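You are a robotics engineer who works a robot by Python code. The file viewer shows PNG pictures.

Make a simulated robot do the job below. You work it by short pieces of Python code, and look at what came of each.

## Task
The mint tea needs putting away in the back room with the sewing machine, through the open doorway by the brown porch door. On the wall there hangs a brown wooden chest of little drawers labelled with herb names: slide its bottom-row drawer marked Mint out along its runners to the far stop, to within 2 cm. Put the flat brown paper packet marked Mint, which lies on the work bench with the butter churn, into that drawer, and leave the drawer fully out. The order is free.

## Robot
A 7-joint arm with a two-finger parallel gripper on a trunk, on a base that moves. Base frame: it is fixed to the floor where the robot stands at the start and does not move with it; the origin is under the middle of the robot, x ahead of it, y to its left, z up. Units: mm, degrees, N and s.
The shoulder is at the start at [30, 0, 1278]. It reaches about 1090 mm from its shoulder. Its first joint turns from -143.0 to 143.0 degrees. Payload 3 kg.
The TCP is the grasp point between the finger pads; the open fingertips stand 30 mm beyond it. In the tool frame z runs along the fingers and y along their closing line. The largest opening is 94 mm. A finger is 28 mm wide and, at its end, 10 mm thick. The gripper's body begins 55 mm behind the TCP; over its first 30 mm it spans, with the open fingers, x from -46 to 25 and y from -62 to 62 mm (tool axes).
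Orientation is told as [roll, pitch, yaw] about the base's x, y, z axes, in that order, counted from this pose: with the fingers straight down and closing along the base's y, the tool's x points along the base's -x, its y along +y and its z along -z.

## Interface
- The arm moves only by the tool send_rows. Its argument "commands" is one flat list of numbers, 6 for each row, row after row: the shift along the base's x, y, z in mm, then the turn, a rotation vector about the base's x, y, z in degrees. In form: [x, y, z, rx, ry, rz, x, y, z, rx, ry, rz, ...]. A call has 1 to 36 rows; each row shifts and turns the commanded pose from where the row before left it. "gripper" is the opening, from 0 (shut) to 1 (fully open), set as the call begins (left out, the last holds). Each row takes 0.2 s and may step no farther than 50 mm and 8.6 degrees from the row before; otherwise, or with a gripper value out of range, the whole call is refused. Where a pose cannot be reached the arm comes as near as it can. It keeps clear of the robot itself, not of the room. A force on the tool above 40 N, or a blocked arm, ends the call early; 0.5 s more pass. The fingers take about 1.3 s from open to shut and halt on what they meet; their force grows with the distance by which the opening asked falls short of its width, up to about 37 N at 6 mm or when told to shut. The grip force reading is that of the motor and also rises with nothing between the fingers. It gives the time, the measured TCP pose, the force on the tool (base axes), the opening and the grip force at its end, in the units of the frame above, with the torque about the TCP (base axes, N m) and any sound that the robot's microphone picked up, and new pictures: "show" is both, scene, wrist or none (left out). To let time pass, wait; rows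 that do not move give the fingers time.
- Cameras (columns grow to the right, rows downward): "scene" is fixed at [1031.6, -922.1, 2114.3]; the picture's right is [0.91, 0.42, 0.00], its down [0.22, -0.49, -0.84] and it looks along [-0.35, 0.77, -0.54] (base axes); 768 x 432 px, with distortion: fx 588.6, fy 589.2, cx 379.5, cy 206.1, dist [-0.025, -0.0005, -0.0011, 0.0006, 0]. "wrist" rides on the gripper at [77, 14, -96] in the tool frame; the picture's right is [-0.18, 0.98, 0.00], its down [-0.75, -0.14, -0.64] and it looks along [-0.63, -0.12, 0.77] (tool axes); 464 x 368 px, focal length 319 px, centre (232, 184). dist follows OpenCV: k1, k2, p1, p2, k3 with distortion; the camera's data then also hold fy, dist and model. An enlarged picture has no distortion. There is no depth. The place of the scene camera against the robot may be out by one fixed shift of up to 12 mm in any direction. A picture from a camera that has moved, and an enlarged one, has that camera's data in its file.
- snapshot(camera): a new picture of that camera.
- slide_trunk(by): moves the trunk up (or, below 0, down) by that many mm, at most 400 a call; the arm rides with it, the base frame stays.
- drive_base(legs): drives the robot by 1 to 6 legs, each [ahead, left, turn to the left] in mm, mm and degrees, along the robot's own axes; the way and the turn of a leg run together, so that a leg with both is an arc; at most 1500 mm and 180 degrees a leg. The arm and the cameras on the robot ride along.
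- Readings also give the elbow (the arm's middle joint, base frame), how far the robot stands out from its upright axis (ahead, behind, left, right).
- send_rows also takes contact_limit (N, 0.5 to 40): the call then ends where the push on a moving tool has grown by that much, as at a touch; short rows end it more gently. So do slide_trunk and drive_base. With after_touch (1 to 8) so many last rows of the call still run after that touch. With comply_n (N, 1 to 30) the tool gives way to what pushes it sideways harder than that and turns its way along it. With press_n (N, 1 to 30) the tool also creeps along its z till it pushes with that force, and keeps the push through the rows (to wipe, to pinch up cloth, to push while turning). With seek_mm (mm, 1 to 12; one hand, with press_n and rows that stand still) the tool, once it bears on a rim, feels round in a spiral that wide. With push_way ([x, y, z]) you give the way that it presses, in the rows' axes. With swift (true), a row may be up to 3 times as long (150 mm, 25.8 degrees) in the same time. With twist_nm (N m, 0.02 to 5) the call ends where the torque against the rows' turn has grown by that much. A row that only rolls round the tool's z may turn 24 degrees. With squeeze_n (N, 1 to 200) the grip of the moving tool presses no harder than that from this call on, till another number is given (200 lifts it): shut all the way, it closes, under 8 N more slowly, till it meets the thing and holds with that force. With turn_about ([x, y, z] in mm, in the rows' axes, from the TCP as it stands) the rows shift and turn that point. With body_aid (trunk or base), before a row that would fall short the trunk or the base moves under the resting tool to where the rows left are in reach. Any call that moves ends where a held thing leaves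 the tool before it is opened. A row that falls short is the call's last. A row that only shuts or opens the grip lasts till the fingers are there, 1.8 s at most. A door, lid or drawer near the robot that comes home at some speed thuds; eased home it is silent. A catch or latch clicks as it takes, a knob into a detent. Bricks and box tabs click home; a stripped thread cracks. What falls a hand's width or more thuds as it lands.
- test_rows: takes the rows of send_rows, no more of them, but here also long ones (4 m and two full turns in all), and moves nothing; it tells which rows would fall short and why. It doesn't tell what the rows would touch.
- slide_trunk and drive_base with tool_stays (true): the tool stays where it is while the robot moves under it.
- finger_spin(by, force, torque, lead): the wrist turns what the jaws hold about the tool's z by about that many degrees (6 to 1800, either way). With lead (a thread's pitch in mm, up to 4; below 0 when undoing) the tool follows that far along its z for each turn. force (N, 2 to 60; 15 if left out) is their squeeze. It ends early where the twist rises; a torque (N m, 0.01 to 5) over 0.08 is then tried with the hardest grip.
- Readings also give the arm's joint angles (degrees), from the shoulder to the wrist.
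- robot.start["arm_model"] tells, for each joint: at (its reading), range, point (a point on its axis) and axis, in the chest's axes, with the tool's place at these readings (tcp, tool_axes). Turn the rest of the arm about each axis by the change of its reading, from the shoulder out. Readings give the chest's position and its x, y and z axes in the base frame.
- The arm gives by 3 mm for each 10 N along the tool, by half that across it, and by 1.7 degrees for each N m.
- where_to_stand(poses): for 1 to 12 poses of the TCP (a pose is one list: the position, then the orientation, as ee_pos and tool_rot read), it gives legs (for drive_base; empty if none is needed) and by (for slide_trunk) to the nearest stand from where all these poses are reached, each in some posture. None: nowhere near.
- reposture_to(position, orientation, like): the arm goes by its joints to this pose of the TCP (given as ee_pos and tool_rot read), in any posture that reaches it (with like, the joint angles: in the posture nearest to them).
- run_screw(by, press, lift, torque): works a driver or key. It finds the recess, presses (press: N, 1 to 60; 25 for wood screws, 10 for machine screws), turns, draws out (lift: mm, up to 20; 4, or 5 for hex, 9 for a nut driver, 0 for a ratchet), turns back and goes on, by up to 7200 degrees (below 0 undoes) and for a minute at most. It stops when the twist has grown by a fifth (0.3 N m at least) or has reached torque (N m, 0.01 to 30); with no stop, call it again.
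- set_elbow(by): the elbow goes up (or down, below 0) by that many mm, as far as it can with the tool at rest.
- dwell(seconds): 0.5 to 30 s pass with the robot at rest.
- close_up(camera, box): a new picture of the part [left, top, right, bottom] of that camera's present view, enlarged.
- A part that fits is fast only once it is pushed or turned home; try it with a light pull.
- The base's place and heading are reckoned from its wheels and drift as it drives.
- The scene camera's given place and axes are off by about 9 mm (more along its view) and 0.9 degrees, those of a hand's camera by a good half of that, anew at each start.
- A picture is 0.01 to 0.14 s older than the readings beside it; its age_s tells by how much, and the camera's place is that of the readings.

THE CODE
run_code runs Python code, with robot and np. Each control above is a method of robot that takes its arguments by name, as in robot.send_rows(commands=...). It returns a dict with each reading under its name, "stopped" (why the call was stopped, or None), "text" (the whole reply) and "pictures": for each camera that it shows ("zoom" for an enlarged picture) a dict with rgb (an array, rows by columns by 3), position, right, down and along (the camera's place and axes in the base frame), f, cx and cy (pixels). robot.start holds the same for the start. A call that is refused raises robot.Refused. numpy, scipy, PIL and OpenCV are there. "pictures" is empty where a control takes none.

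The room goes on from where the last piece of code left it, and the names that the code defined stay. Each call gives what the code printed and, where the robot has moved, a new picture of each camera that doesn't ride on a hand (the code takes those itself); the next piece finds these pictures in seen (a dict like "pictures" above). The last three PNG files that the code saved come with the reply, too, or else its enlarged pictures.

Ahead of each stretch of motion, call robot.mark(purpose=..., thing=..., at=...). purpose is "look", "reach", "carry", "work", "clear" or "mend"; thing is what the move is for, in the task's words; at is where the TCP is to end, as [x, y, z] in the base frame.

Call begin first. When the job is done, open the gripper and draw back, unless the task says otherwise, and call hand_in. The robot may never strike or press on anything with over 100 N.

Request:
begin()

```text
The code runs in /workdir/runs/start0.
time_s: 0.0
ee_pos: [417.4, -304.0, 1612.6]
tool_rot: [0.1, 0.0, 0.0]
force: [-0.3, -0.8, -0.7]
torque: [0.02, -0.03, 0.0]
finger_gap: 94.1
grip_force: 0.0
joint angles: [32.5, 8.7, 2.8, 9.4, -5.6, 38.7, -37.4]
elbow: [237.0, -165.4, 1820.1]
trunk travel left (down, up): [-369.0, 21.0]
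robot x, y, heading: [-0.2, 1.0, 0.1]
stands out: [488.0, 297.0, 256.0, 372.0]
chest position: [2.0, -1.2, 1363.6]
chest axes: [[1.0, 0.0, -0.0017], [0.0, 1.0, 0.0012], [0.0017, -0.0012, 1.0]]
at 0 s; pictures: scene
```

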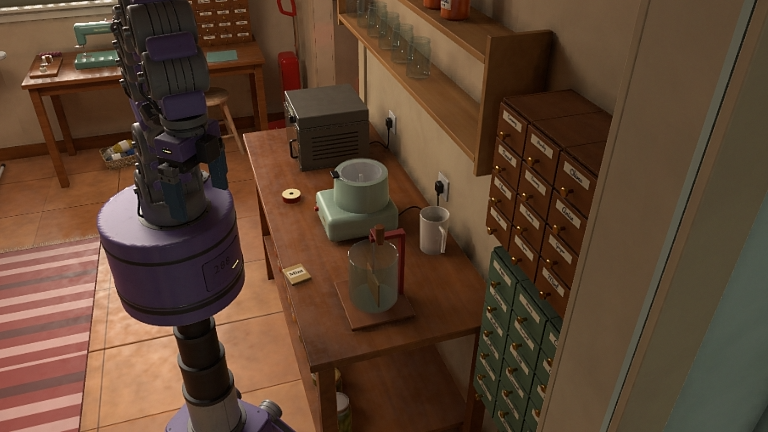

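```python
import json
from PIL import Image
s=robot.start
for k,v in s.items():
    if k!='pictures': print(k, v)
print({k:(v if k!='rgb' else v.shape) for k,v in s['pictures']['scene'].items()})
r=robot.snapshot(camera='wrist')
print({k:(v if k!='rgb' else v.shape) for k,v in r['pictures']['wrist'].items()})
Image.fromarray(r['pictures']['wrist']['rgb']).resize((928,736)).save('w.png')
Image.fromarray(s['pictures']['scene']['rgb']).resize((1536,864),Image.LANCZOS).save('s.png')
```

```text
stopped None
text time_s: 0.0
ee_pos: [417.4, -304.0, 1612.6]
tool_rot: [0.1, 0.0, 0.0]
force: [-0.3, -0.8, -0.7]
torque: [0.02, -0.03, 0.0]
finger_gap: 94.1
grip_force: 0.0
joint angles: [32.5, 8.7, 2.8, 9.4, -5.6, 38.7, -37.4]
elbow: [237.0, -165.4, 1820.1]
trunk travel left (down, up): [-369.0, 21.0]
robot x, y, heading: [-0.2, 1.0, 0.1]
stands out: [488.0, 297.0, 256.0, 372.0]
chest position: [2.0, -1.2, 1363.6]
chest axes: [[1.0, 0.0, -0.0017], [0.0, 1.0, 0.0012], [0.0017, -0.0012, 1.0]]
time_s 0.0
ee_pos [417.4, -304.0, 1612.6]
tool_rot [0.1, 0.0, 0.0]
force [-0.3, -0.8, -0.7]
torque [0.02, -0.03, 0.0]
finger_gap 94.1
grip_force 0.0
joint angles [32.5, 8.7, 2.8, 9.4, -5.6, 38.7, -37.4]
elbow [237.0, -165.4, 1820.1]
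trunk travel left (down, up) [-369.0, 21.0]
robot x, y, heading [-0.2, 1.0, 0.1]
stands out [488.0, 297.0, 256.0, 372.0]
chest position [2.0, -1.2, 1363.6]
chest axes [[1.0, 0.0, -0.0017], [0.0, 1.0, 0.0012], [0.0017, -0.0012, 1.0]]
arm_model {'at': [32.52, 8.68, 2.81, 9.43, -5.56, 38.66, -37.44], 'range': [[-141.0, 141.0], [-24.0, 37.0], [-36.0, 36.0], [-17.0, 37.0], [-164.0, 164.0], [-39.0, 39.0], [-172.0, 172.0]], 'point': [[27.8, 1.5, -84.1], [53.3, -14.7, 133.5], [101.7, -49.6, 256.0], [233.1, -163.5, 460.1], [281.7, -200.7, 490.2], [411.9, -300.4, 449.2], [412.1, -300.4, 389.2]], 'axis': [[0.0017, -0.0012, -1.0], [1.6126, 2.5297, -0.0002], [1.5168, -0.9669, -0.8743], [2.2841, 3.2648, 0.3519], [0.7124, -0.546, 0.4409], [1.8236, 2.3821, 0.003], [0.0033, -0.0012, -1.0]], 'slides': [False, False, False, False, False, False, False], 'tcp': [412.6, -300.6, 254.2], 'tool_axes': [[-1.0, -0.0001, -0.0033], [-0.0001, 1.0, -0.0012], [0.0033, -0.0012, -1.0]]}
{'position': array([1031.6, -922.1, 2114.3]), 'right': array([0.9087, 0.4175, 0.    ]), 'down': array([ 0.2249, -0.4894, -0.8425]), 'along': array([-0.3518,  0.7656, -0.5386]), 'f': 588.6, 'cx': 379.5, 'cy': 206.1, 'fy': 589.2, 'dist': array([-0.025 , -0.0005, -0.0011,  0.0006,  0.    ]), 'model': 'radial', 'age_s': 0.054, 'rgb': (432, 768, 3)}
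{'position': array([ 341.6, -288.2, 1709.7]), 'right': array([1.840e-01, 9.829e-01, 1.000e-04]), 'down': array([ 0.7538, -0.1412,  0.6418]), 'along': array([ 0.6308, -0.118 , -0.7669]), 'f': 318.7, 'cx': 232.0, 'cy': 184.0, 'age_s': 0.051, 'rgb': (368, 464, 3)}
at 0 s; pictures: w.png, s.png
```

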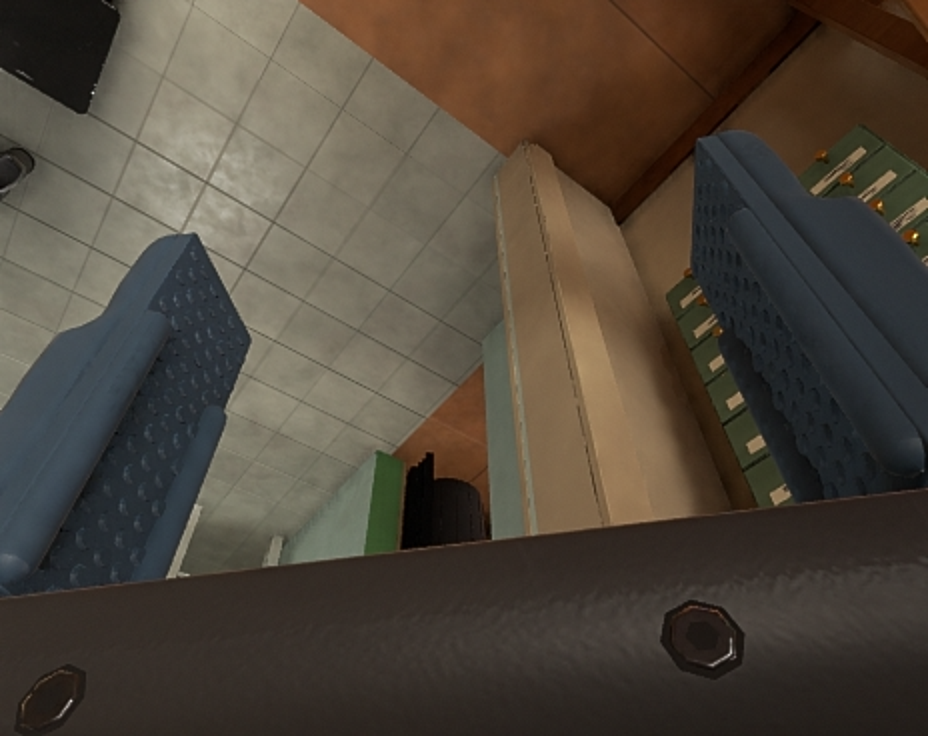

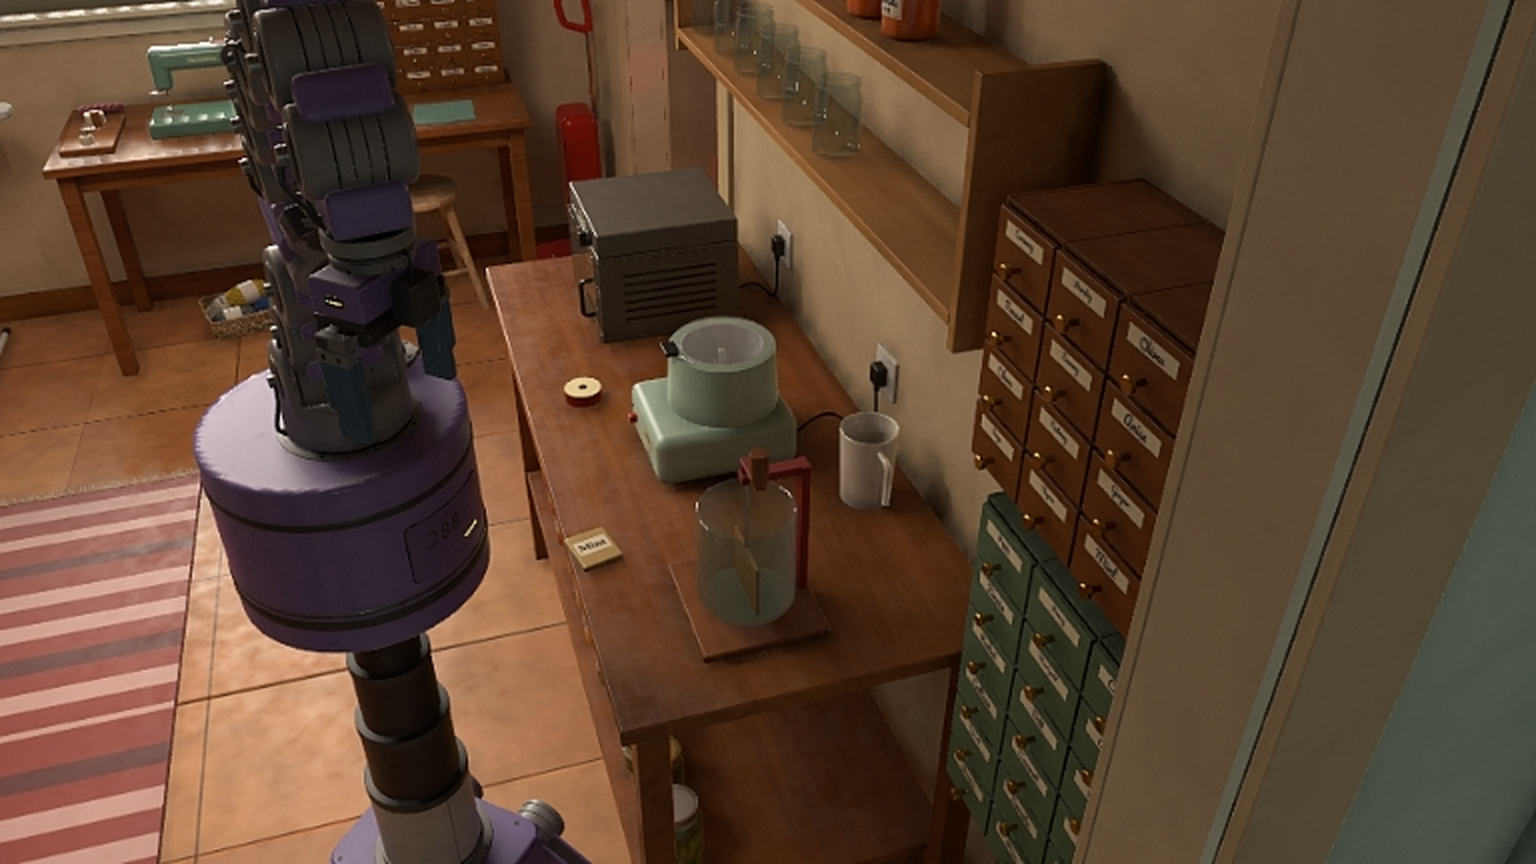

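```python
Z={}
for n,b in dict(chest=[470,80,650,330],mint=[520,240,600,320],packet=[270,250,330,300]).items():
    r=robot.close_up(camera='scene',box=b)
    p=r['pictures']['zoom'];Z[n]=p
    print(n,{k:(v if k!='rgb' else v.shape) for k,v in p.items()})
    Image.fromarray(p['rgb']).save(n+'.png')
```

```text
chest {'position': array([1031.6, -922.1, 2114.3]), 'right': array([0.9087, 0.4175, 0.    ]), 'down': array([ 0.2249, -0.4894, -0.8425]), 'along': array([-0.3518,  0.7656, -0.5386]), 'f': 1019.4, 'cx': 69.8, 'cy': 218.9, 'age_s': 0.054, 'rgb': (435, 768, 3)}
mint {'position': array([1031.6, -922.1, 2114.3]), 'right': array([0.9087, 0.4175, 0.    ]), 'down': array([ 0.2249, -0.4894, -0.8425]), 'along': array([-0.3518,  0.7656, -0.5386]), 'f': 3183.3, 'cx': -595.3, 'cy': -183.6, 'age_s': 0.054, 'rgb': (435, 768, 3)}
packet {'position': array([1031.6, -922.1, 2114.3]), 'right': array([0.9087, 0.4175, 0.    ]), 'down': array([ 0.2249, -0.4894, -0.8425]), 'along': array([-0.3518,  0.7656, -0.5386]), 'f': 5104.1, 'cx': 1074.3, 'cy': -380.7, 'age_s': 0.054, 'rgb': (435, 768, 3)}
at 0 s; pictures: chest.png, mint.png, packet.png
```

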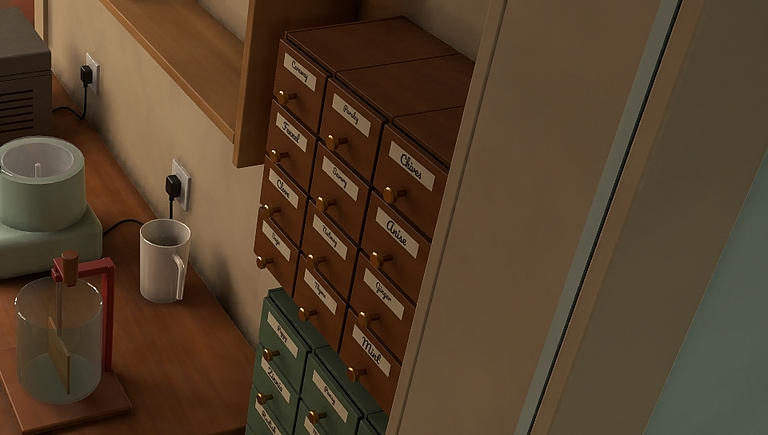

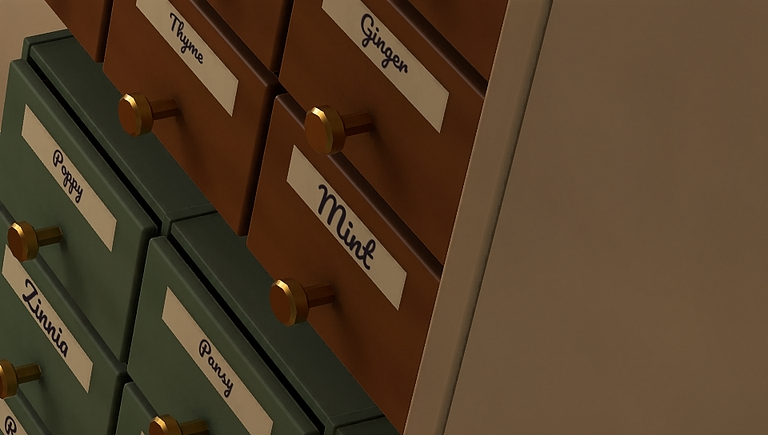

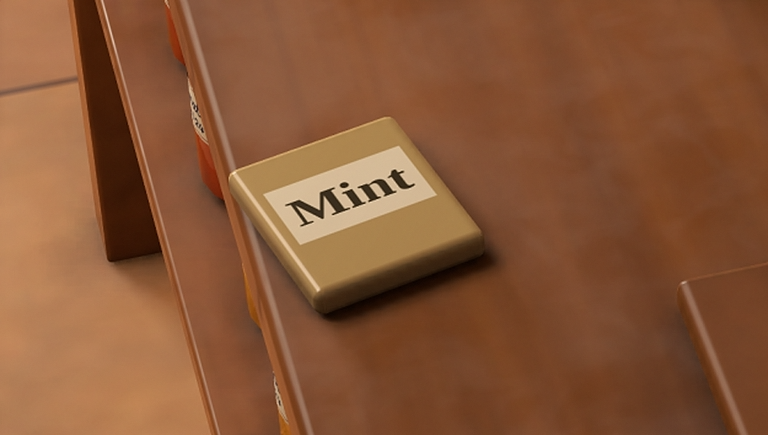

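```python
import cv2
np.set_printoptions(precision=2,suppress=True)
S0=s['pictures']['scene']; W0=robot.snapshot(camera='wrist')['pictures']['wrist']
def ray(p,u,v):
    if 'dist' in p and p['dist'] is not None:
        K=np.array([[p['f'],0,p['cx']],[0,p.get('fy',p['f']),p['cy']],[0,0,1.]])
        x,y=cv2.undistortPoints(np.array([[[u,v]]],float),K,np.array(p['dist']))[0,0]
    else:
        x=(u-p['cx'])/p['f'];y=(v-p['cy'])/p['f']
    d=x*np.array(p['right'])+y*np.array(p['down'])+np.array(p['along'])
    return np.array(p['position'],float),d/np.linalg.norm(d)
def onz(p,u,v,z):
    o,d=ray(p,u,v);return o+d*(z-o[2])/d[2]
def onplane(p,u,v,n,c):
    o,d=ray(p,u,v);n=np.array(n,float);return o+d*(c-o@n)/(d@n)
def proj(p,X):
    d=np.array(X,float)-p['position'];z=d@p['along'];x=d@p['right']/z;y=d@p['down']/z
    if 'dist' in p:
        k1,k2,p1,p2,k3=p['dist'];r2=x*x+y*y;k=1+k1*r2+k2*r2*r2
        x,y=x*k+2*p1*x*y+p2*(r2+2*x*x),y*k+p1*(r2+2*y*y)+2*p2*x*y
    return np.array([p['cx']+p['f']*x,p['cy']+p.get('fy',p['f'])*y])
def tri(obs):
    A=np.zeros((3,3));b=np.zeros(3);R=[ray(*o) for o in obs]
    for o,d in R:
        M=np.eye(3)-np.outer(d,d);A+=M;b+=M@o
    X=np.linalg.solve(A,b)
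    return X,[float(np.linalg.norm(np.cross(X-o,d))) for o,d in R]
def zoom(name,cam,box):
    p=robot.close_up(camera=cam,box=box)['pictures']['zoom'];Z[name]=p
    Image.fromarray(p['rgb']).save(name+'.png');return p
zoom('bench_near','scene',[260,290,510,432])
zoom('bench_far','scene',[200,110,480,300])
zoom('w_right','wrist',[240,0,464,178])
```

```text
at 0 s; pictures: bench_near.png, bench_far.png, w_right.png
```

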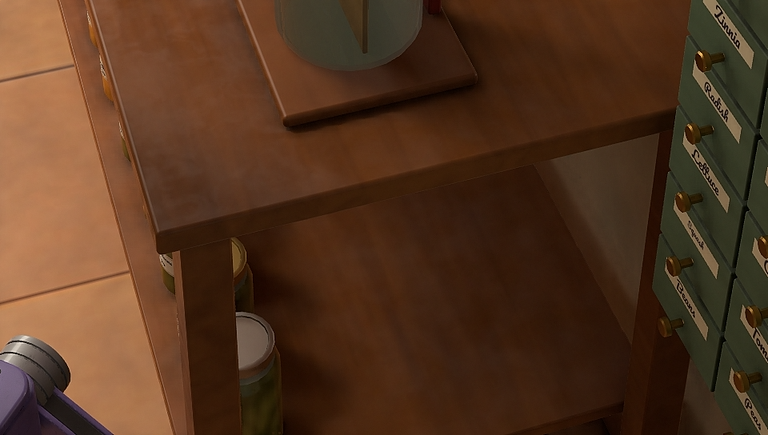

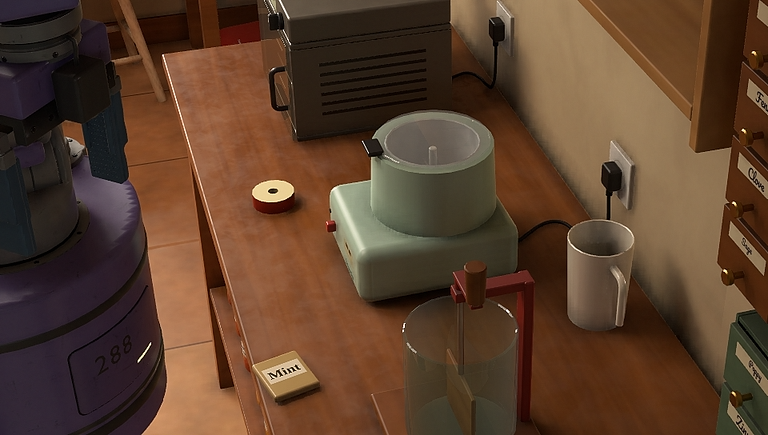

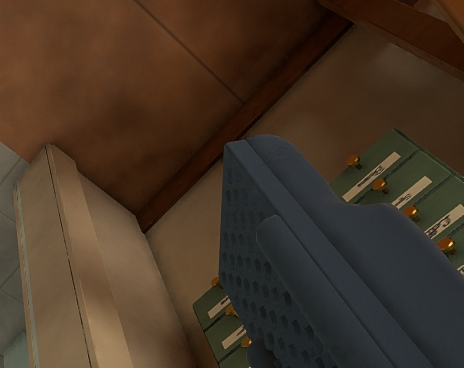

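```python
w=Z['w_right']
print('skirting floor', onz(w,137,215,0),onz(w,243,103,0),onz(w,325,15,0))
print('jamb floor', onz(w,137,215,0),onz(w,76,168,0),onz(w,52,145,0),onz(w,15,187,0))
b=Z['bench_far']
print('far leg foot', onz(b,221,389,0),onz(Z['packet'],108,261,0))
for z in (800,850,900,950):
    print(z,'far corner',onz(b,162,55,z),'near corner',onz(Z['bench_near'],157,236,z),'near edge wall',onz(Z['bench_near'],672,111,z))
# green knobs
bn=Z['bench_near']
for a,c in [((664,327),(352,161)),((674,266),(378,185)),((683,203),(409,212)),((693,134),(446,246))]:
    print(tri([(bn,*a),(w,*c)]))
```

```text
skirting floor [1233.67  -20.9     0.  ] [977.4  251.23   0.  ] [810.44 425.04   0.  ]
jamb floor [1233.67  -20.9     0.  ] [1067.4  -175.55    0.  ] [ 994.42 -231.07    0.  ] [1089.87 -343.52    0.  ]
far leg foot [-591.98 1128.36    0.  ] [-594.04 1128.26    0.  ]
800 far corner [-751.47 1276.49  800.  ] near corner [353.99  71.71 800.  ] near edge wall [752.57 439.54 800.  ]
850 far corner [-683.64 1192.85  850.  ] near corner [379.77  33.9  850.  ] near edge wall [763.19 387.74 850.  ]
900 far corner [-615.81 1109.21  900.  ] near corner [405.55  -3.91 900.  ] near edge wall [773.8  335.94 900.  ]
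950 far corner [-547.97 1025.57  950.  ] near corner [431.33 -41.71 950.  ] near edge wall [784.42 284.13 950.  ]
(array([815.33, 185.02, 764.08]), [12.776591601641103, 12.77659160164118])
(array([817.15, 186.36, 845.44]), [12.663658545820043, 12.663658545820024])
(array([818.35, 188.45, 925.59]), [11.209383291211399, 11.209383291211726])
(array([ 820.11,  189.04, 1010.83]), [9.348065866914059, 9.348065866914208])
at 0 s; pictures: none, as the robot has not moved
```

```python
TH=np.radians(42.6)
N=np.array([np.cos(TH),np.sin(TH),0]);T=np.array([-np.sin(TH),np.cos(TH),0]);UP=np.array([0,0,1.])
def rm(X): X=np.array(X,float);return np.array([X@N,X@T,X[2]])
def bs(u,v,z): return u*N+v*T+z*UP
zoom('chest_top','scene',[485,80,625,160])
zoom('chest_mid','scene',[470,200,610,330])
zoom('robot','scene',[60,0,300,240])
```

```text
at 0 s; pictures: chest_top.png, chest_mid.png, robot.png
```

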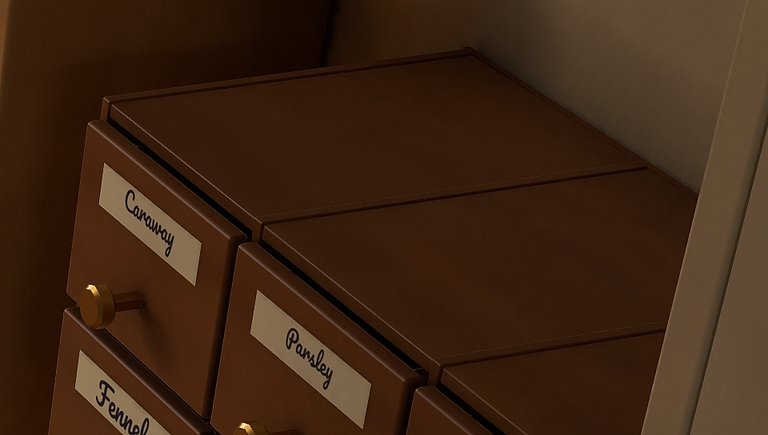

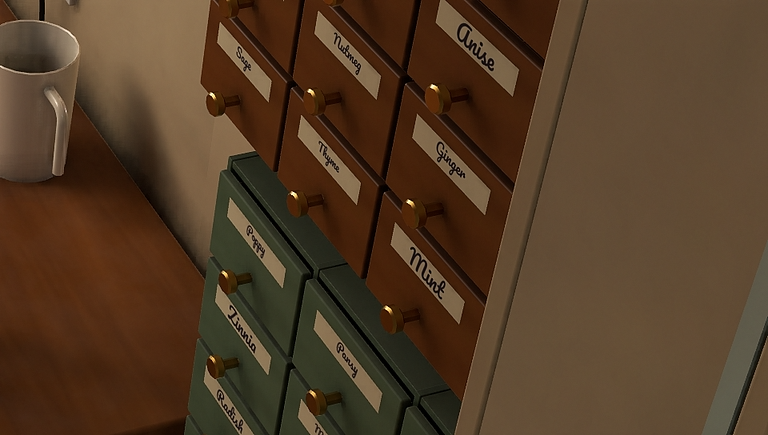

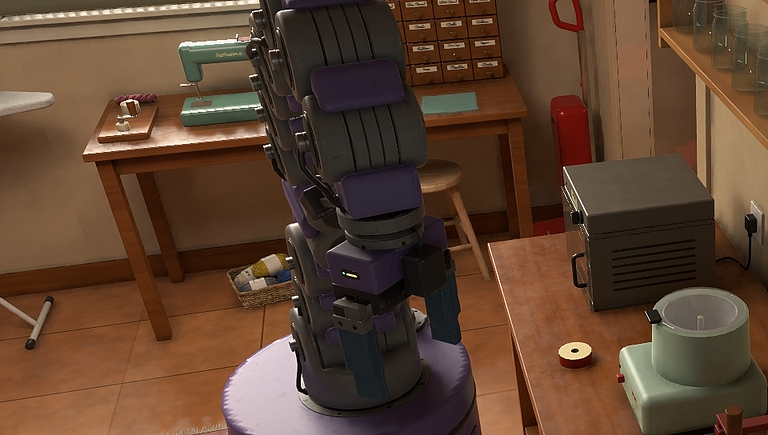

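```python
zoom('other','scene',[190,0,270,50])
ct=Z['chest_top'];cm=Z['chest_mid'];m=Z['mint']
print('cam',rm(S0['position']))
for uw in (890,905,920):
    A=onplane(ct,470,47,N,uw);z=A[2]
    print('wall',uw,rm(A),rm(onz(ct,650,167,z)),'front',rm(onz(ct,105,97,z)),rm(onz(ct,263,224,z)),rm(onz(ct,441,364,z)))
for uf in (720,735,750):
    print(uf,'Mint TL',rm(onplane(m,277,97,N,uf)),'BL',rm(onplane(m,246,243,N,uf)),'Thyme TL',rm(onplane(cm,290,87,N,uf)),'Ginger TL',rm(onplane(cm,406,82,N,uf)),'knobbase',rm(onplane(m,330,294,N,uf)))
pk=Z['packet']
for z in (860,872):
    P=[onz(pk,*q,z) for q in [(228,174),(390,115),(486,236),(320,298)]]
    print(z,[rm(q) for q in P],[np.linalg.norm(P[i]-P[(i+1)%4]) for i in range(4)])
print('bench back edge',rm(onz(cm,205,280,860)),rm(onz(cm,80,105,860)))
zoom('hand','scene',[130,100,260,230])
```

```text
cam [  135.21 -1377.02  2114.3 ]
wall 890 [ 890.  -370.5 1650.8] [ 885.2  -492.27 1650.8 ] front [ 729.06 -372.31 1650.8 ] [ 726.34 -492.89 1650.8 ] [ 724.97 -605.53 1650.8 ]
wall 905 [ 905.   -350.5  1641.59] [ 900.11 -474.69 1641.59] front [ 740.86 -352.34 1641.59] [ 738.08 -475.32 1641.59] [ 736.69 -590.19 1641.59]
wall 920 [ 920.   -330.49 1632.38] [ 915.01 -457.11 1632.38] front [ 752.66 -332.38 1632.38] [ 749.83 -457.75 1632.38] [ 748.41 -574.86 1632.38]
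720 Mint TL [ 720.   -599.23 1405.14] BL [ 720.   -596.92 1334.4 ] Thyme TL [ 720.   -484.84 1406.09] Ginger TL [ 720.   -599.95 1484.93] knobbase [ 720.   -649.89 1353.22]
735 Mint TL [ 735.   -579.28 1386.95] BL [ 735.   -576.91 1314.39] Thyme TL [ 735.   -461.96 1387.93] Ginger TL [ 735.   -580.02 1468.78] knobbase [ 735.   -631.24 1333.7 ]
750 Mint TL [ 750.   -559.33 1368.76] BL [ 750.   -556.9  1294.39] Thyme TL [ 750.   -439.07 1369.76] Ginger TL [ 750.   -560.09 1452.64] knobbase [ 750.   -612.59 1314.18]
860 [array([301.38, 209.39, 860.  ]), array([368.92, 226.52, 860.  ]), array([388.98, 141.38, 860.  ]), array([321.45, 124.79, 860.  ])] [np.float64(69.67357675323024), np.float64(87.47731958429691), np.float64(69.53673946292692), np.float64(86.95120781992263)]
872 [array([299.79, 194.22, 872.  ]), array([366.68, 211.18, 872.  ]), array([386.56, 126.85, 872.  ]), array([319.67, 110.42, 872.  ])] [np.float64(69.00700342863578), np.float64(86.64041626371028), np.float64(68.87147527289653), np.float64(86.1193378575223)]
bench back edge [927.93 -69.84 860.  ] [931.54 243.48 860.  ]
at 0 s; pictures: other.png, hand.png
```

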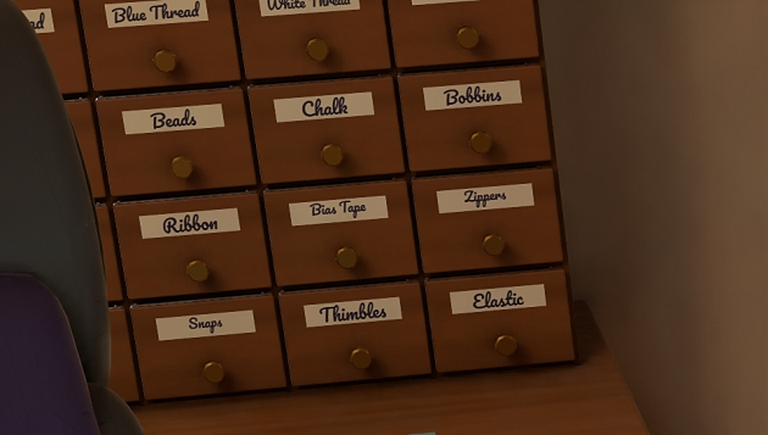

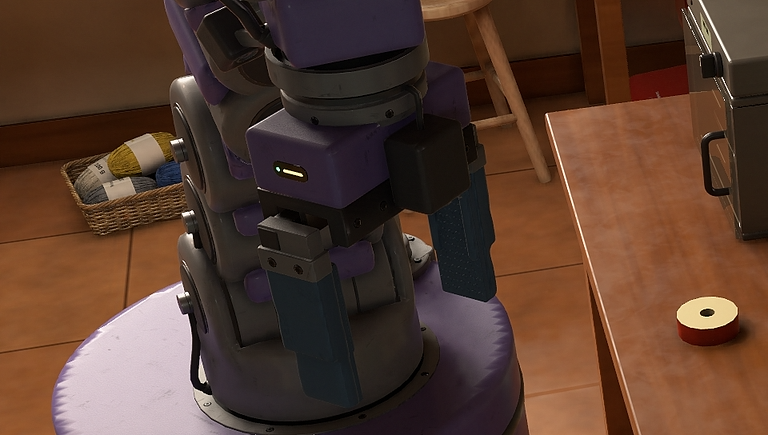

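```python
from scipy.spatial.transform import Rotation as Rot, Slerp
R0=np.diag([-1.,1,-1])
def Rof(rpy): return Rot.from_euler('xyz',rpy,degrees=True).as_matrix()@R0
def rpyof(R): return Rot.from_matrix(R@R0.T).as_euler('xyz',degrees=True)
def ori(tilt,yaw=0): return [0,-tilt,np.degrees(TH)+yaw]   # tilt: fingers swing from down toward the wall
h=Z['hand'];im=h['rgb'].copy()
P=np.array(s['ee_pos']);R=Rof(s['tool_rot'])
for sy in (-1,1):
    for x in (-14,14):
        for y in (47,57):
            q=proj(h,P+R@np.array([x,sy*y,30]));print(sy,x,y,q);cv2.circle(im,tuple(int(round(a)) for a in q),2,(255,255,0),-1)
Image.fromarray(im).resize((1536,870),Image.LANCZOS).save('h.png')
print(Rof(ori(60))[:,2],N)
def pose(u,v,z,tilt,yaw=0): return [float(a) for a in list(bs(u,v,z))+ori(tilt,yaw)]
for nm,ps in dict(knob60=[pose(715,-615,1320,60),pose(580,-615,1320,60)],knob75=[pose(715,-615,1320,75),pose(580,-615,1320,75)],packet=[pose(345,160,890,18,13),pose(345,160,990,18,13)],packetb=[pose(345,160,890,18,-77),pose(345,160,990,18,-77)],packetc=[pose(345,160,890,18,103),pose(345,160,990,18,103)],drop=[pose(680,-615,1330,18),pose(670,-615,1430,18)]).items():
    print(nm,robot.where_to_stand(poses=ps)['text'])
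```

```text
-1 -14 47 [357.46 424.94]
-1 -14 57 [343.32 435.91]
-1 14 47 [311.34 411.13]
-1 14 57 [296.97 421.87]
1 -14 47 [479.93 330.  ]
1 -14 57 [491.94 320.69]
1 14 47 [435.88 318.09]
1 14 57 [448.1  308.96]
[ 0.64  0.59 -0.5 ] [0.74 0.68 0.  ]
knob60 legs: [[75.0, -75.0, 0.0]]
by: 0.0
knob75 legs: [[75.0, -75.0, 0.0]]
by: 0.0
packet legs: []
by: 0.0
packetb legs: []
by: 0.0
packetc legs: []
by: 0.0
drop legs: [[225.0, -225.0, 0.0]]
by: 0.0
at 0 s; pictures: scene, h.png
```

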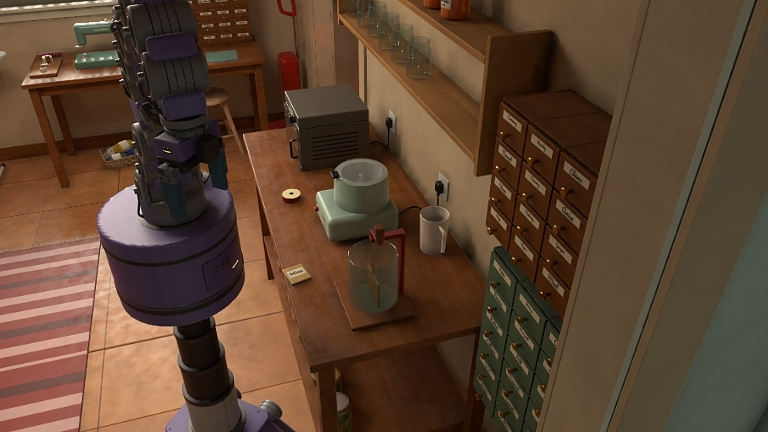

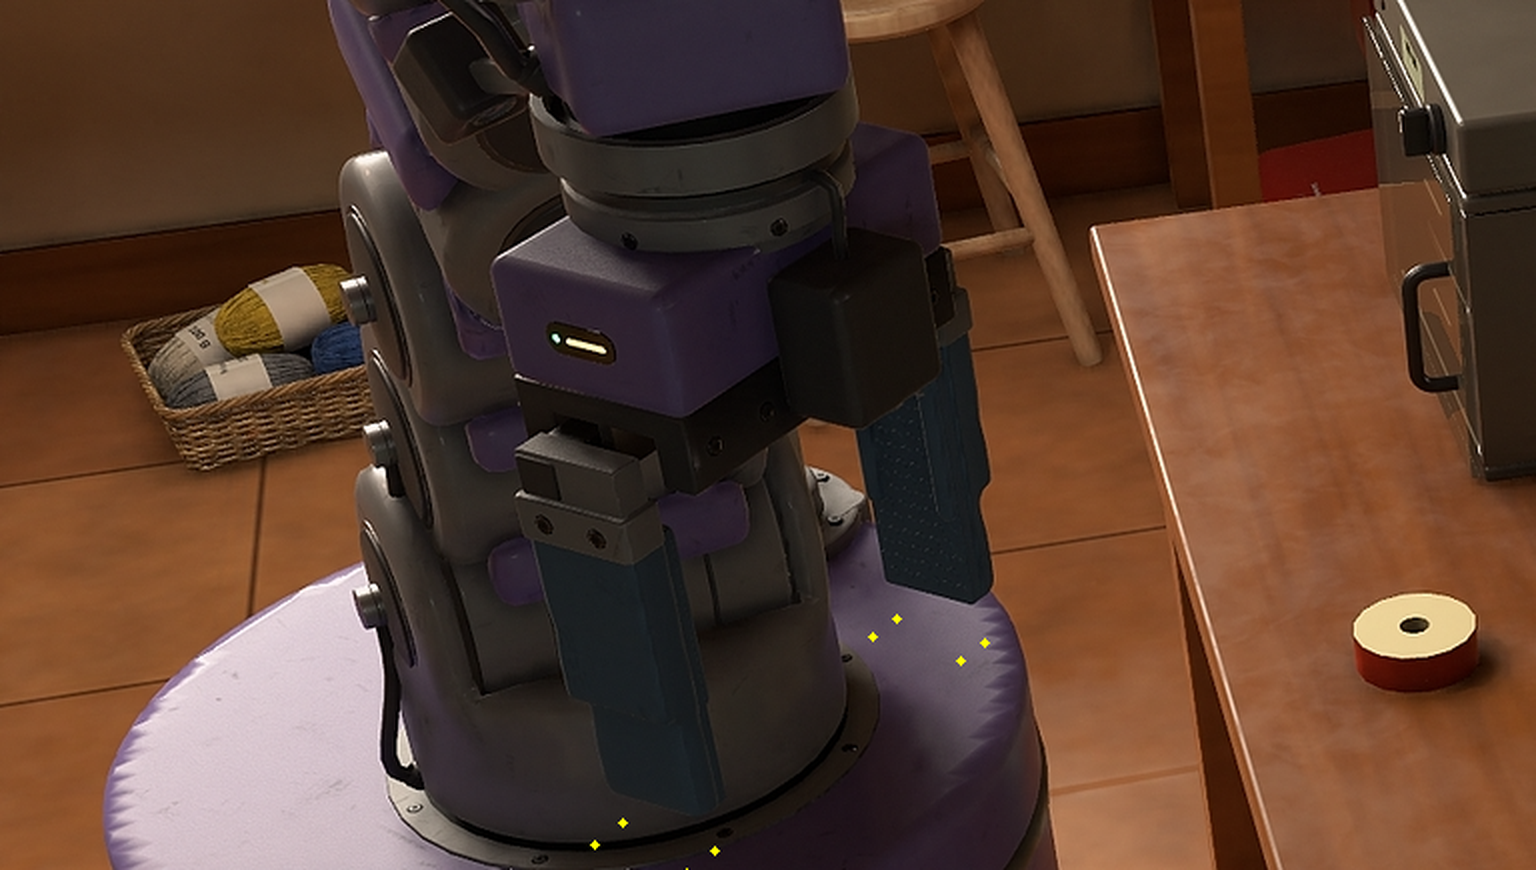

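```python
def fix(p,Rc,dp=np.zeros(3)):
    q=dict(p)
    for k in ('right','down','along'): q[k]=Rc@np.array(p[k])
    q['position']=np.array(p['position'])+dp
    return q
o,d1=ray(h,487,302);d2=P+R@np.array([-14,47,30])-o;d2/=np.linalg.norm(d2)
RC=Rot.from_rotvec(np.cross(d1,d2)).as_matrix();print(np.degrees(np.cross(d1,d2)))
F=lambda n: fix(Z[n],RC)
for a,c in [((664,327),(352,161)),((674,266),(378,185)),((683,203),(409,212)),((693,134),(446,246))]:
    X,e=tri([(F('bench_near'),*a),(w,*c)]);print(rm(X),e)
print('leg',rm(onz(F('bench_far'),221,389,0)))
for z in (820,860,900):
    print(z,rm(onz(F('bench_far'),162,55,z)),rm(onz(F('bench_near'),157,236,z)),rm(onz(F('bench_near'),672,111,z)),rm(onz(F('chest_mid'),205,280,z)),rm(onz(F('chest_mid'),80,105,z)))
for uw in (890,905,920):
    A=onplane(F('chest_top'),470,47,N,uw);z=A[2]
    print('wall',uw,rm(A),rm(onz(F('chest_top'),650,167,z)),'front',rm(onz(F('chest_top'),105,97,z)),rm(onz(F('chest_top'),441,364,z)))
for uf in (720,735,750): print(uf,rm(onplane(F('mint'),330,294,N,uf)))
zoom('base','scene',[140,340,320,432])
print(rm(onz(fix(S0,RC),283,412,60)))
ps=[pose(700,-630,1315,60),pose(570,-630,1315,60),pose(340,120,880,18,13),pose(340,120,990,18,13),pose(670,-630,1325,18),pose(660,-630,1430,18)]
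print(robot.where_to_stand(poses=ps)['text'])
```

```text
[-0.67 -0.38  0.27]
[ 730.72 -417.78  740.39] [3.326107758434718, 3.326107758434823]
[ 732.09 -418.17  824.69] [3.269165490525897, 3.2691654905260403]
[ 733.38 -417.65  907.65] [1.853239704910146, 1.8532397049102132]
[ 733.92 -418.64  995.65] [0.05792788253636835, 0.05792788253636517]
leg [ 306.67 1162.69    0.  ]
820 [ 286.89 1312.27  820.  ] [ 295.19 -235.11  820.  ] [ 822.03 -233.08  820.  ] [930.75 -61.72 820.  ] [930.33 251.4  820.  ]
860 [ 282.21 1229.16  860.  ] [ 290.24 -270.41  860.  ] [ 800.81 -268.43  860.  ] [ 906.16 -102.36  860.  ] [905.76 201.07 860.  ]
900 [ 277.52 1146.05  900.  ] [ 285.3 -305.7  900. ] [ 779.58 -303.79  900.  ] [ 881.58 -143.01  900.  ] [881.18 150.75 900.  ]
wall 890 [ 890.   -364.88 1631.49] [ 888.28 -484.67 1631.49] front [ 728.37 -366.42 1631.49] [ 729.17 -596.79 1631.49]
wall 905 [ 905.   -344.77 1621.9 ] [ 903.24 -466.93 1621.9 ] front [ 740.16 -346.33 1621.9 ] [ 740.98 -581.28 1621.9 ]
wall 920 [ 920.   -324.66 1612.3 ] [ 918.21 -449.2  1612.3 ] front [ 751.94 -326.25 1612.3 ] [ 752.78 -565.77 1612.3 ]
720 [ 720.   -650.14 1334.46]
735 [ 735.   -631.49 1314.46]
750 [ 750.   -612.85 1294.45]
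[229.23 234.34  60.  ]
legs: [[225.0, -150.0, 0.0], [0.0, 0.0, 30.0]]
by: 0.0
at 0 s; pictures: scene, base.png
```

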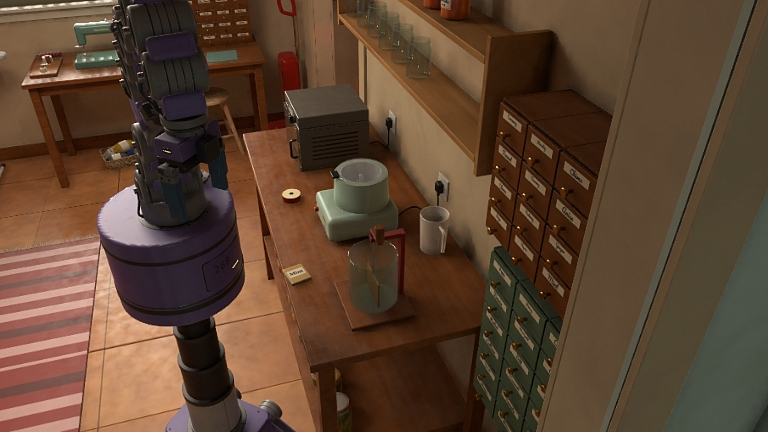

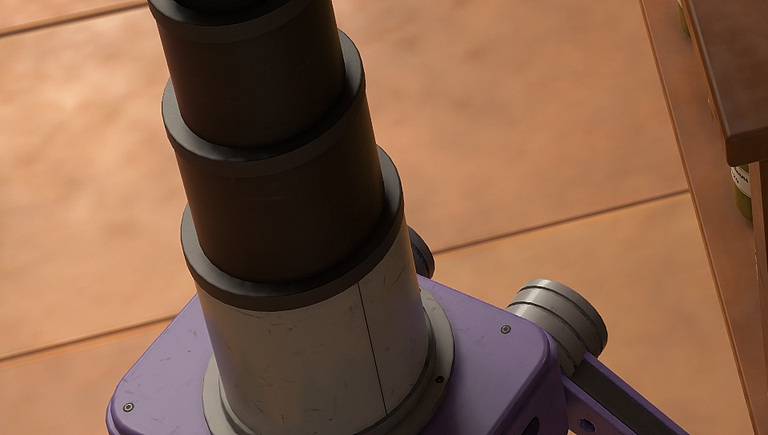

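```python
B=F('base')
for z in (0,80,160): print('rear wheel',z,onz(B,425,245,z))
for z in (250,300,350,400): print('pivot',z,onz(B,570,305,z),'screwFL',onz(B,505,329,z),'screwRR',onz(B,128,407,z))
BN=F('bench_near')
print('leg top',[ (rm(onz(BN,*q,828)),onz(BN,*q,828)) for q in [(173,254),(180,251),(231,240)]])
for q in [(0,0),(150,0),(232,0),(464,0),(250,78),(42,56),(0,184)]:
    print(q,onz(W0,*q,0),rm(onz(W0,*q,0)))
print('bench back leg foot', rm(onz(w,318,3,0)))
def rows_between(P0,Ra,P1,Rb):
    return list(np.array(P1)-np.array(P0))+list(np.degrees(Rot.from_matrix(Rb@Ra.T).as_rotvec()))
def test_from(stand,poses):
    x,y,hd=stand;Rz=Rot.from_euler('z',-hd,degrees=True).as_matrix()
    P=np.array(s['ee_pos']);R=Rof(s['tool_rot']);c=[]
    for p in poses:
        P1=Rz@(np.array(p[:3])-[x,y,0]);R1=Rz@Rof(p[3:]);c+=rows_between(P,R,P1,R1);P,R=P1,R1
    return robot.test_rows(commands=[float(a) for a in c])['text']
for st in [(220,-290,0),(260,-300,0),(300,-300,0)]:
    print(st,rm([st[0],st[1],0]))
    print(test_from(st,[pose(560,-630,1350,60),pose(700,-630,1315,60),pose(570,-630,1315,60),pose(520,-630,1340,60),pose(330,-100,1250,30,10),pose(335,120,990,18,13),pose(335,120,885,18,13),pose(330,50,1200,18,13),pose(650,-630,1430,18),pose(670,-630,1325,18)]))
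```

```text
rear wheel 0 [-254.22  373.2     0.  ]
rear wheel 80 [-205.57  324.19   80.  ]
rear wheel 160 [-156.92  275.18  160.  ]
pivot 250 [ 56.2  220.66 250.  ] screwFL [ 18.   174.53 250.  ] screwRR [-231.12  -30.02  250.  ]
pivot 300 [ 82.36 190.01 300.  ] screwFL [ 45.18 145.11 300.  ] screwRR [-197.26  -53.94  300.  ]
pivot 350 [108.52 159.36 350.  ] screwFL [ 72.37 115.7  350.  ] screwRR [-163.39  -77.87  350.  ]
pivot 400 [134.68 128.71 400.  ] screwFL [ 99.55  86.29 400.  ] screwRR [-129.52 -101.79  400.  ]
leg top [(array([ 303.7 , -267.32,  828.  ]), array([404.5,   8.8, 828. ])), (array([ 310.56, -265.84,  828.  ]), array([408.54,  14.53, 828.  ])), (array([ 358.16, -267.41,  828.  ]), array([444.65,  45.59, 828.  ]))]
(0, 0) [  434.27 -1418.45     0.  ] [ -640.45 -1338.06     0.  ]
(150, 0) [ 564.44 -723.15    0.  ] [ -74.   -914.36    0.  ]
(232, 0) [ 635.6  -343.03    0.  ] [ 235.68 -682.73    0.  ]
(464, 0) [836.97 732.52   0.  ] [1111.92  -27.32    0.  ]
(250, 78) [1022.58 -315.27    0.  ] [ 539.31 -924.23    0.  ]
(42, 56) [  705.91 -1368.13     0.  ] [ -406.43 -1484.89     0.  ]
(0, 184) [ 1449.17 -2146.22     0.  ] [ -386.   -2560.73     0.  ]
bench back leg foot [ 850.3  -230.57    0.  ]
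(220, -290, 0) [ -34.35 -362.38    0.  ]
would fall short: row 5, 6, 7, 8, 9, 10 (row 5: joint 4 at its end (1 is at the shoulder); short by 456.0 mm and 25.0 degrees; another posture of the arm reaches the last pose; with body_aid the robot looks for a place from which the rows are in reach)
(260, -300, 0) [ -11.68 -396.82    0.  ]
would fall short: row 5, 6, 7, 8, 9, 10 (row 5: joint 4 at its end (1 is at the shoulder); short by 520.0 mm and 28.0 degrees; another posture of the arm reaches the last pose; with body_aid the robot looks for a place from which the rows are in reach)
(300, -300, 0) [  17.77 -423.89    0.  ]
would fall short: row 4, 5, 6, 7, 8, 9 (row 4: joint 4 at its end (1 is at the shoulder); short by 16.0 mm and 0.0 degrees; another posture of the arm reaches the last pose; with body_aid the robot looks for a place from which the rows are in reach)
at 0 s; pictures: scene
```

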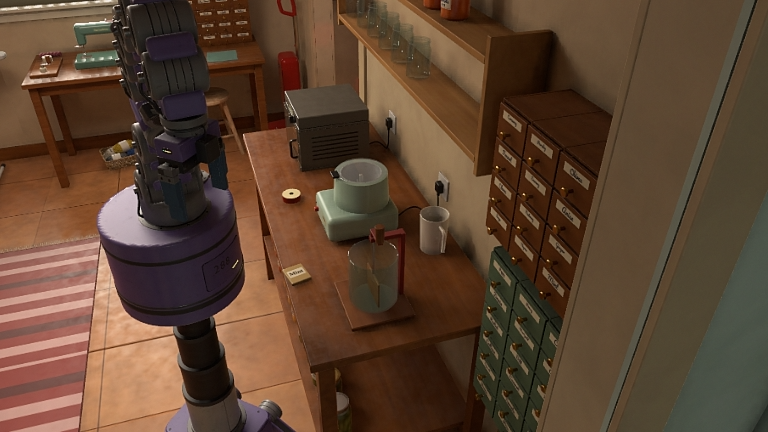

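```python
from scipy.optimize import least_squares
LIM=np.array(s['arm_model']['range']);D=68.2
def rx(a):c,s_=np.cos(a),np.sin(a);return np.array([[1,0,0],[0,c,-s_],[0,s_,c]])
def ry(a):c,s_=np.cos(a),np.sin(a);return np.array([[c,0,s_],[0,1,0],[-s_,0,c]])
def rz(a):c,s_=np.cos(a),np.sin(a);return np.array([[c,-s_,0],[s_,c,0],[0,0,1]])
def fk(q,stand=(0,0,0),dz=0):
    q=np.radians(q);R=rz(np.radians(stand[2]));p=np.array([stand[0],stand[1],0.])+R@np.array([30,0,1279.4+dz]);pts=[p]
    R=R@rz(-q[0]);p=p+R[:,2]*85.1;pts.append(p)
    for M in [ry(q[1])]*3+[rx(q[2])]*2+[ry(q[3])]*4:
        R=R@M;p=p+R[:,2]*D;pts.append(p)
    R=R@rz(q[4]);p=p+R[:,2]*60.9;pts.append(p)
    for l in (D,D,195):
        R=R@ry(q[5]);p=p+R[:,2]*l;pts.append(p)
    R=R@rz(q[6])
    return p,R,np.array(pts)
q0=np.array(s['arm_model']['at']);p,R_,pts=fk(q0);print(p,R_,sep='\n');print(pts-s['chest position'])
def ik(P,R,stand,dz,qs,wq=0.02):
    def f(q):
        p,Rr,_=fk(q,stand,dz)
        return np.r_[p-P,np.degrees(Rot.from_matrix(Rr@R.T).as_rotvec())*5,wq*(q-qs)*[1,3,2,4,1,3,1]]
    r=least_squares(f,np.clip(qs,LIM[:,0]+.01,LIM[:,1]-.01),bounds=(LIM[:,0],LIM[:,1]))
    return r.x,np.linalg.norm(r.fun[:6])
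# planar reach map
for tilt in (0,18,45,60,75):
    print('tilt',tilt)
    for z in (885,1000,1100,1200,1320,1430,1550):
        ok=[]
        for x in range(300,1000,25):
            q,e=ik(np.array([x,0,z]),Rof([0,-tilt,0]),(0,0,0),0,np.array([0,15,0,20,0,10,0.]),0.001)
            if e<2: ok.append(x)
        print('  ',z,(ok[0],ok[-1]) if ok else None)
```

```text
[ 415.31 -302.52 1616.76]
[[-1. -0.  0.]
 [-0.  1.  0.]
 [-0.  0. -1.]]
[[  28.      1.2   -84.2 ]
 [  28.      1.2     0.9 ]
 [  36.68   -4.33   68.32]
 [  53.84  -15.27  133.41]
 [  79.08  -31.37  194.69]
 [ 102.5   -50.26  255.89]
 [ 124.03  -71.91  316.87]
 [ 153.74  -98.67  372.13]
 [ 190.82 -129.8   420.16]
 [ 234.27 -164.48  459.67]
 [ 282.91 -201.76  489.59]
 [ 326.35 -235.05  516.3 ]
 [ 379.2  -275.49  501.38]
 [ 413.09 -301.38  448.16]
 [ 413.31 -301.32  253.16]]
tilt 0
   885 (300, 675)
   1000 (300, 725)
   1100 (350, 750)
   1200 (350, 750)
   1320 (325, 725)
   1430 (300, 700)
   1550 (300, 600)
tilt 18
   885 (300, 725)
   1000 (375, 800)
   1100 (425, 825)
   1200 (425, 825)
   1320 (400, 825)
   1430 (325, 775)
   1550 (300, 725)
tilt 45
   885 (325, 775)
   1000 (450, 875)
   1100 (525, 900)
   1200 (550, 925)
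   1320 (525, 925)
   1430 (475, 900)
   1550 (325, 850)
tilt 60
   885 (425, 725)
   1000 (450, 875)
   1100 (550, 925)
   1200 (575, 950)
   1320 (600, 950)
   1430 (550, 950)
   1550 (450, 900)
tilt 75
   885 None
   1000 (550, 850)
   1100 (550, 925)
   1200 (600, 950)
   1320 (625, 975)
   1430 (600, 975)
   1550 (550, 950)
at 0 s; pictures: none, as the robot has not moved
```

```python
G=bs(-55,-400,0)[:2];th=TH
V=np.array([[np.sin(th),-(1-np.cos(th))],[1-np.cos(th),np.sin(th)]])/th
ab=np.linalg.solve(V,G);print(G,ab)
end=np.r_[G,0]+rz(th)@np.array(s['ee_pos'])
robot.mark(purpose='reach',thing='drawer marked Mint',at=[float(a) for a in end])
r=robot.drive_base(legs=[[float(ab[0]),float(ab[1]),42.5]])
print(r['text'],r['stopped']);last=r
print(rm(r['ee_pos']))
W1=robot.snapshot(camera='wrist')['pictures']['wrist']
Image.fromarray(W1['rgb']).resize((928,736),Image.LANCZOS).save('w.png')
print({k:v for k,v in r['pictures']['scene'].items() if k!='rgb'})
```

```text
[ 230.27 -331.67] [  96.26 -401.85]
time_s: 2.6
ee_pos: [739.3, -264.3, 1615.5]
tool_rot: [-0.1, 0.1, 42.9]
force: [0.3, 0.3, 0.7]
torque: [-0.01, 0.05, -0.01]
finger_gap: 94.1
grip_force: 0.1
joint angles: [32.3, 8.4, 2.6, 9.7, -5.4, 38.6, -36.9]
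elbow: [511.7, -289.8, 1827.4]
trunk travel left (down, up): [-369.0, 21.0]
robot x, y, heading: [229.0, -333.9, 42.9]
stands out: [487.0, 298.0, 265.0, 365.0]
chest position: [233.5, -328.5, 1361.8]
chest axes: [[0.7323, 0.6809, -0.0015], [-0.6809, 0.7323, 0.0012], [0.002, 0.0001, 1.0]] None
[ 365.3  -694.96 1615.5 ]
{'position': array([1031.6, -922. , 2114.3]), 'right': array([0.91, 0.42, 0.  ]), 'down': array([ 0.22, -0.49, -0.84]), 'along': array([-0.35,  0.77, -0.54]), 'f': 588.6, 'cx': 379.5, 'cy': 206.1, 'fy': 589.2, 'dist': array([-0.03, -0.  , -0.  ,  0.  ,  0.  ]), 'model': 'radial', 'age_s': 0.044}
at 3 s; pictures: scene, w.png
```

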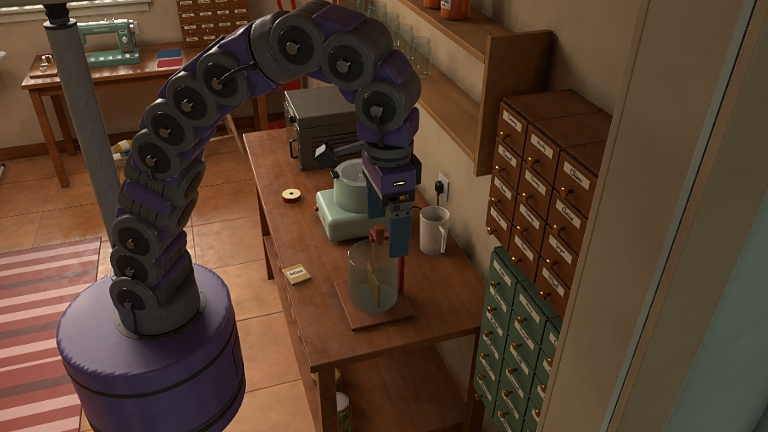

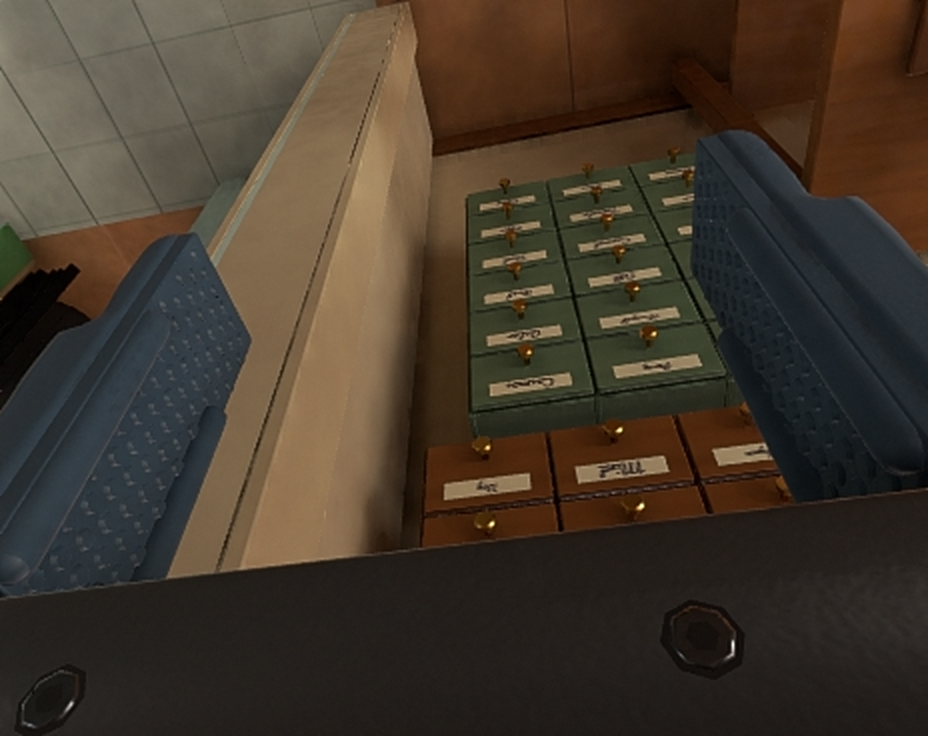

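```python
p=zoom('w1','wrist',[205,195,395,280]);Image.fromarray(p['rgb']).resize((1392,1104),Image.LANCZOS).save('w1.png')
p=zoom('w1k','wrist',[270,200,350,262]);Image.fromarray(p['rgb']).resize((928,736),Image.LANCZOS).save('w1k.png')
zoom('hand1','scene',[350,185,430,265])
def overlay_hand(name,rd,sc=2,fx=None):
    h=(fx or F)(name);im=cv2.resize(h['rgb'],None,fx=sc,fy=sc,interpolation=cv2.INTER_CUBIC)
    im=(255*(im/255.)**0.7).astype(np.uint8)
    P=np.array(rd['ee_pos']);R=Rof(rd['tool_rot']);g=rd['finger_gap']/2
    for sy in (-1,1):
        for x in (-14,14):
            for y in (g,g+10):
                q=proj(h,P+R@np.array([x,sy*y,30]));print(sy,x,y,q);cv2.circle(im,tuple(int(round(a*sc)) for a in q),2,(255,255,0),-1)
    Image.fromarray(im).save(name+'.png')
RD1=last
overlay_hand('hand1',last)
```

```text
-1 -14 47.05 [474.32 369.59]
-1 -14 57.05 [487.32 391.64]
-1 14 47.05 [375.27 389.37]
-1 14 57.05 [387.44 411.8 ]
1 -14 47.05 [362.86 180.47]
1 -14 57.05 [352.06 162.14]
1 14 47.05 [270.95 197.17]
1 14 57.05 [260.85 178.55]
at 3 s; pictures: w1.png, w1k.png, hand1.png
```

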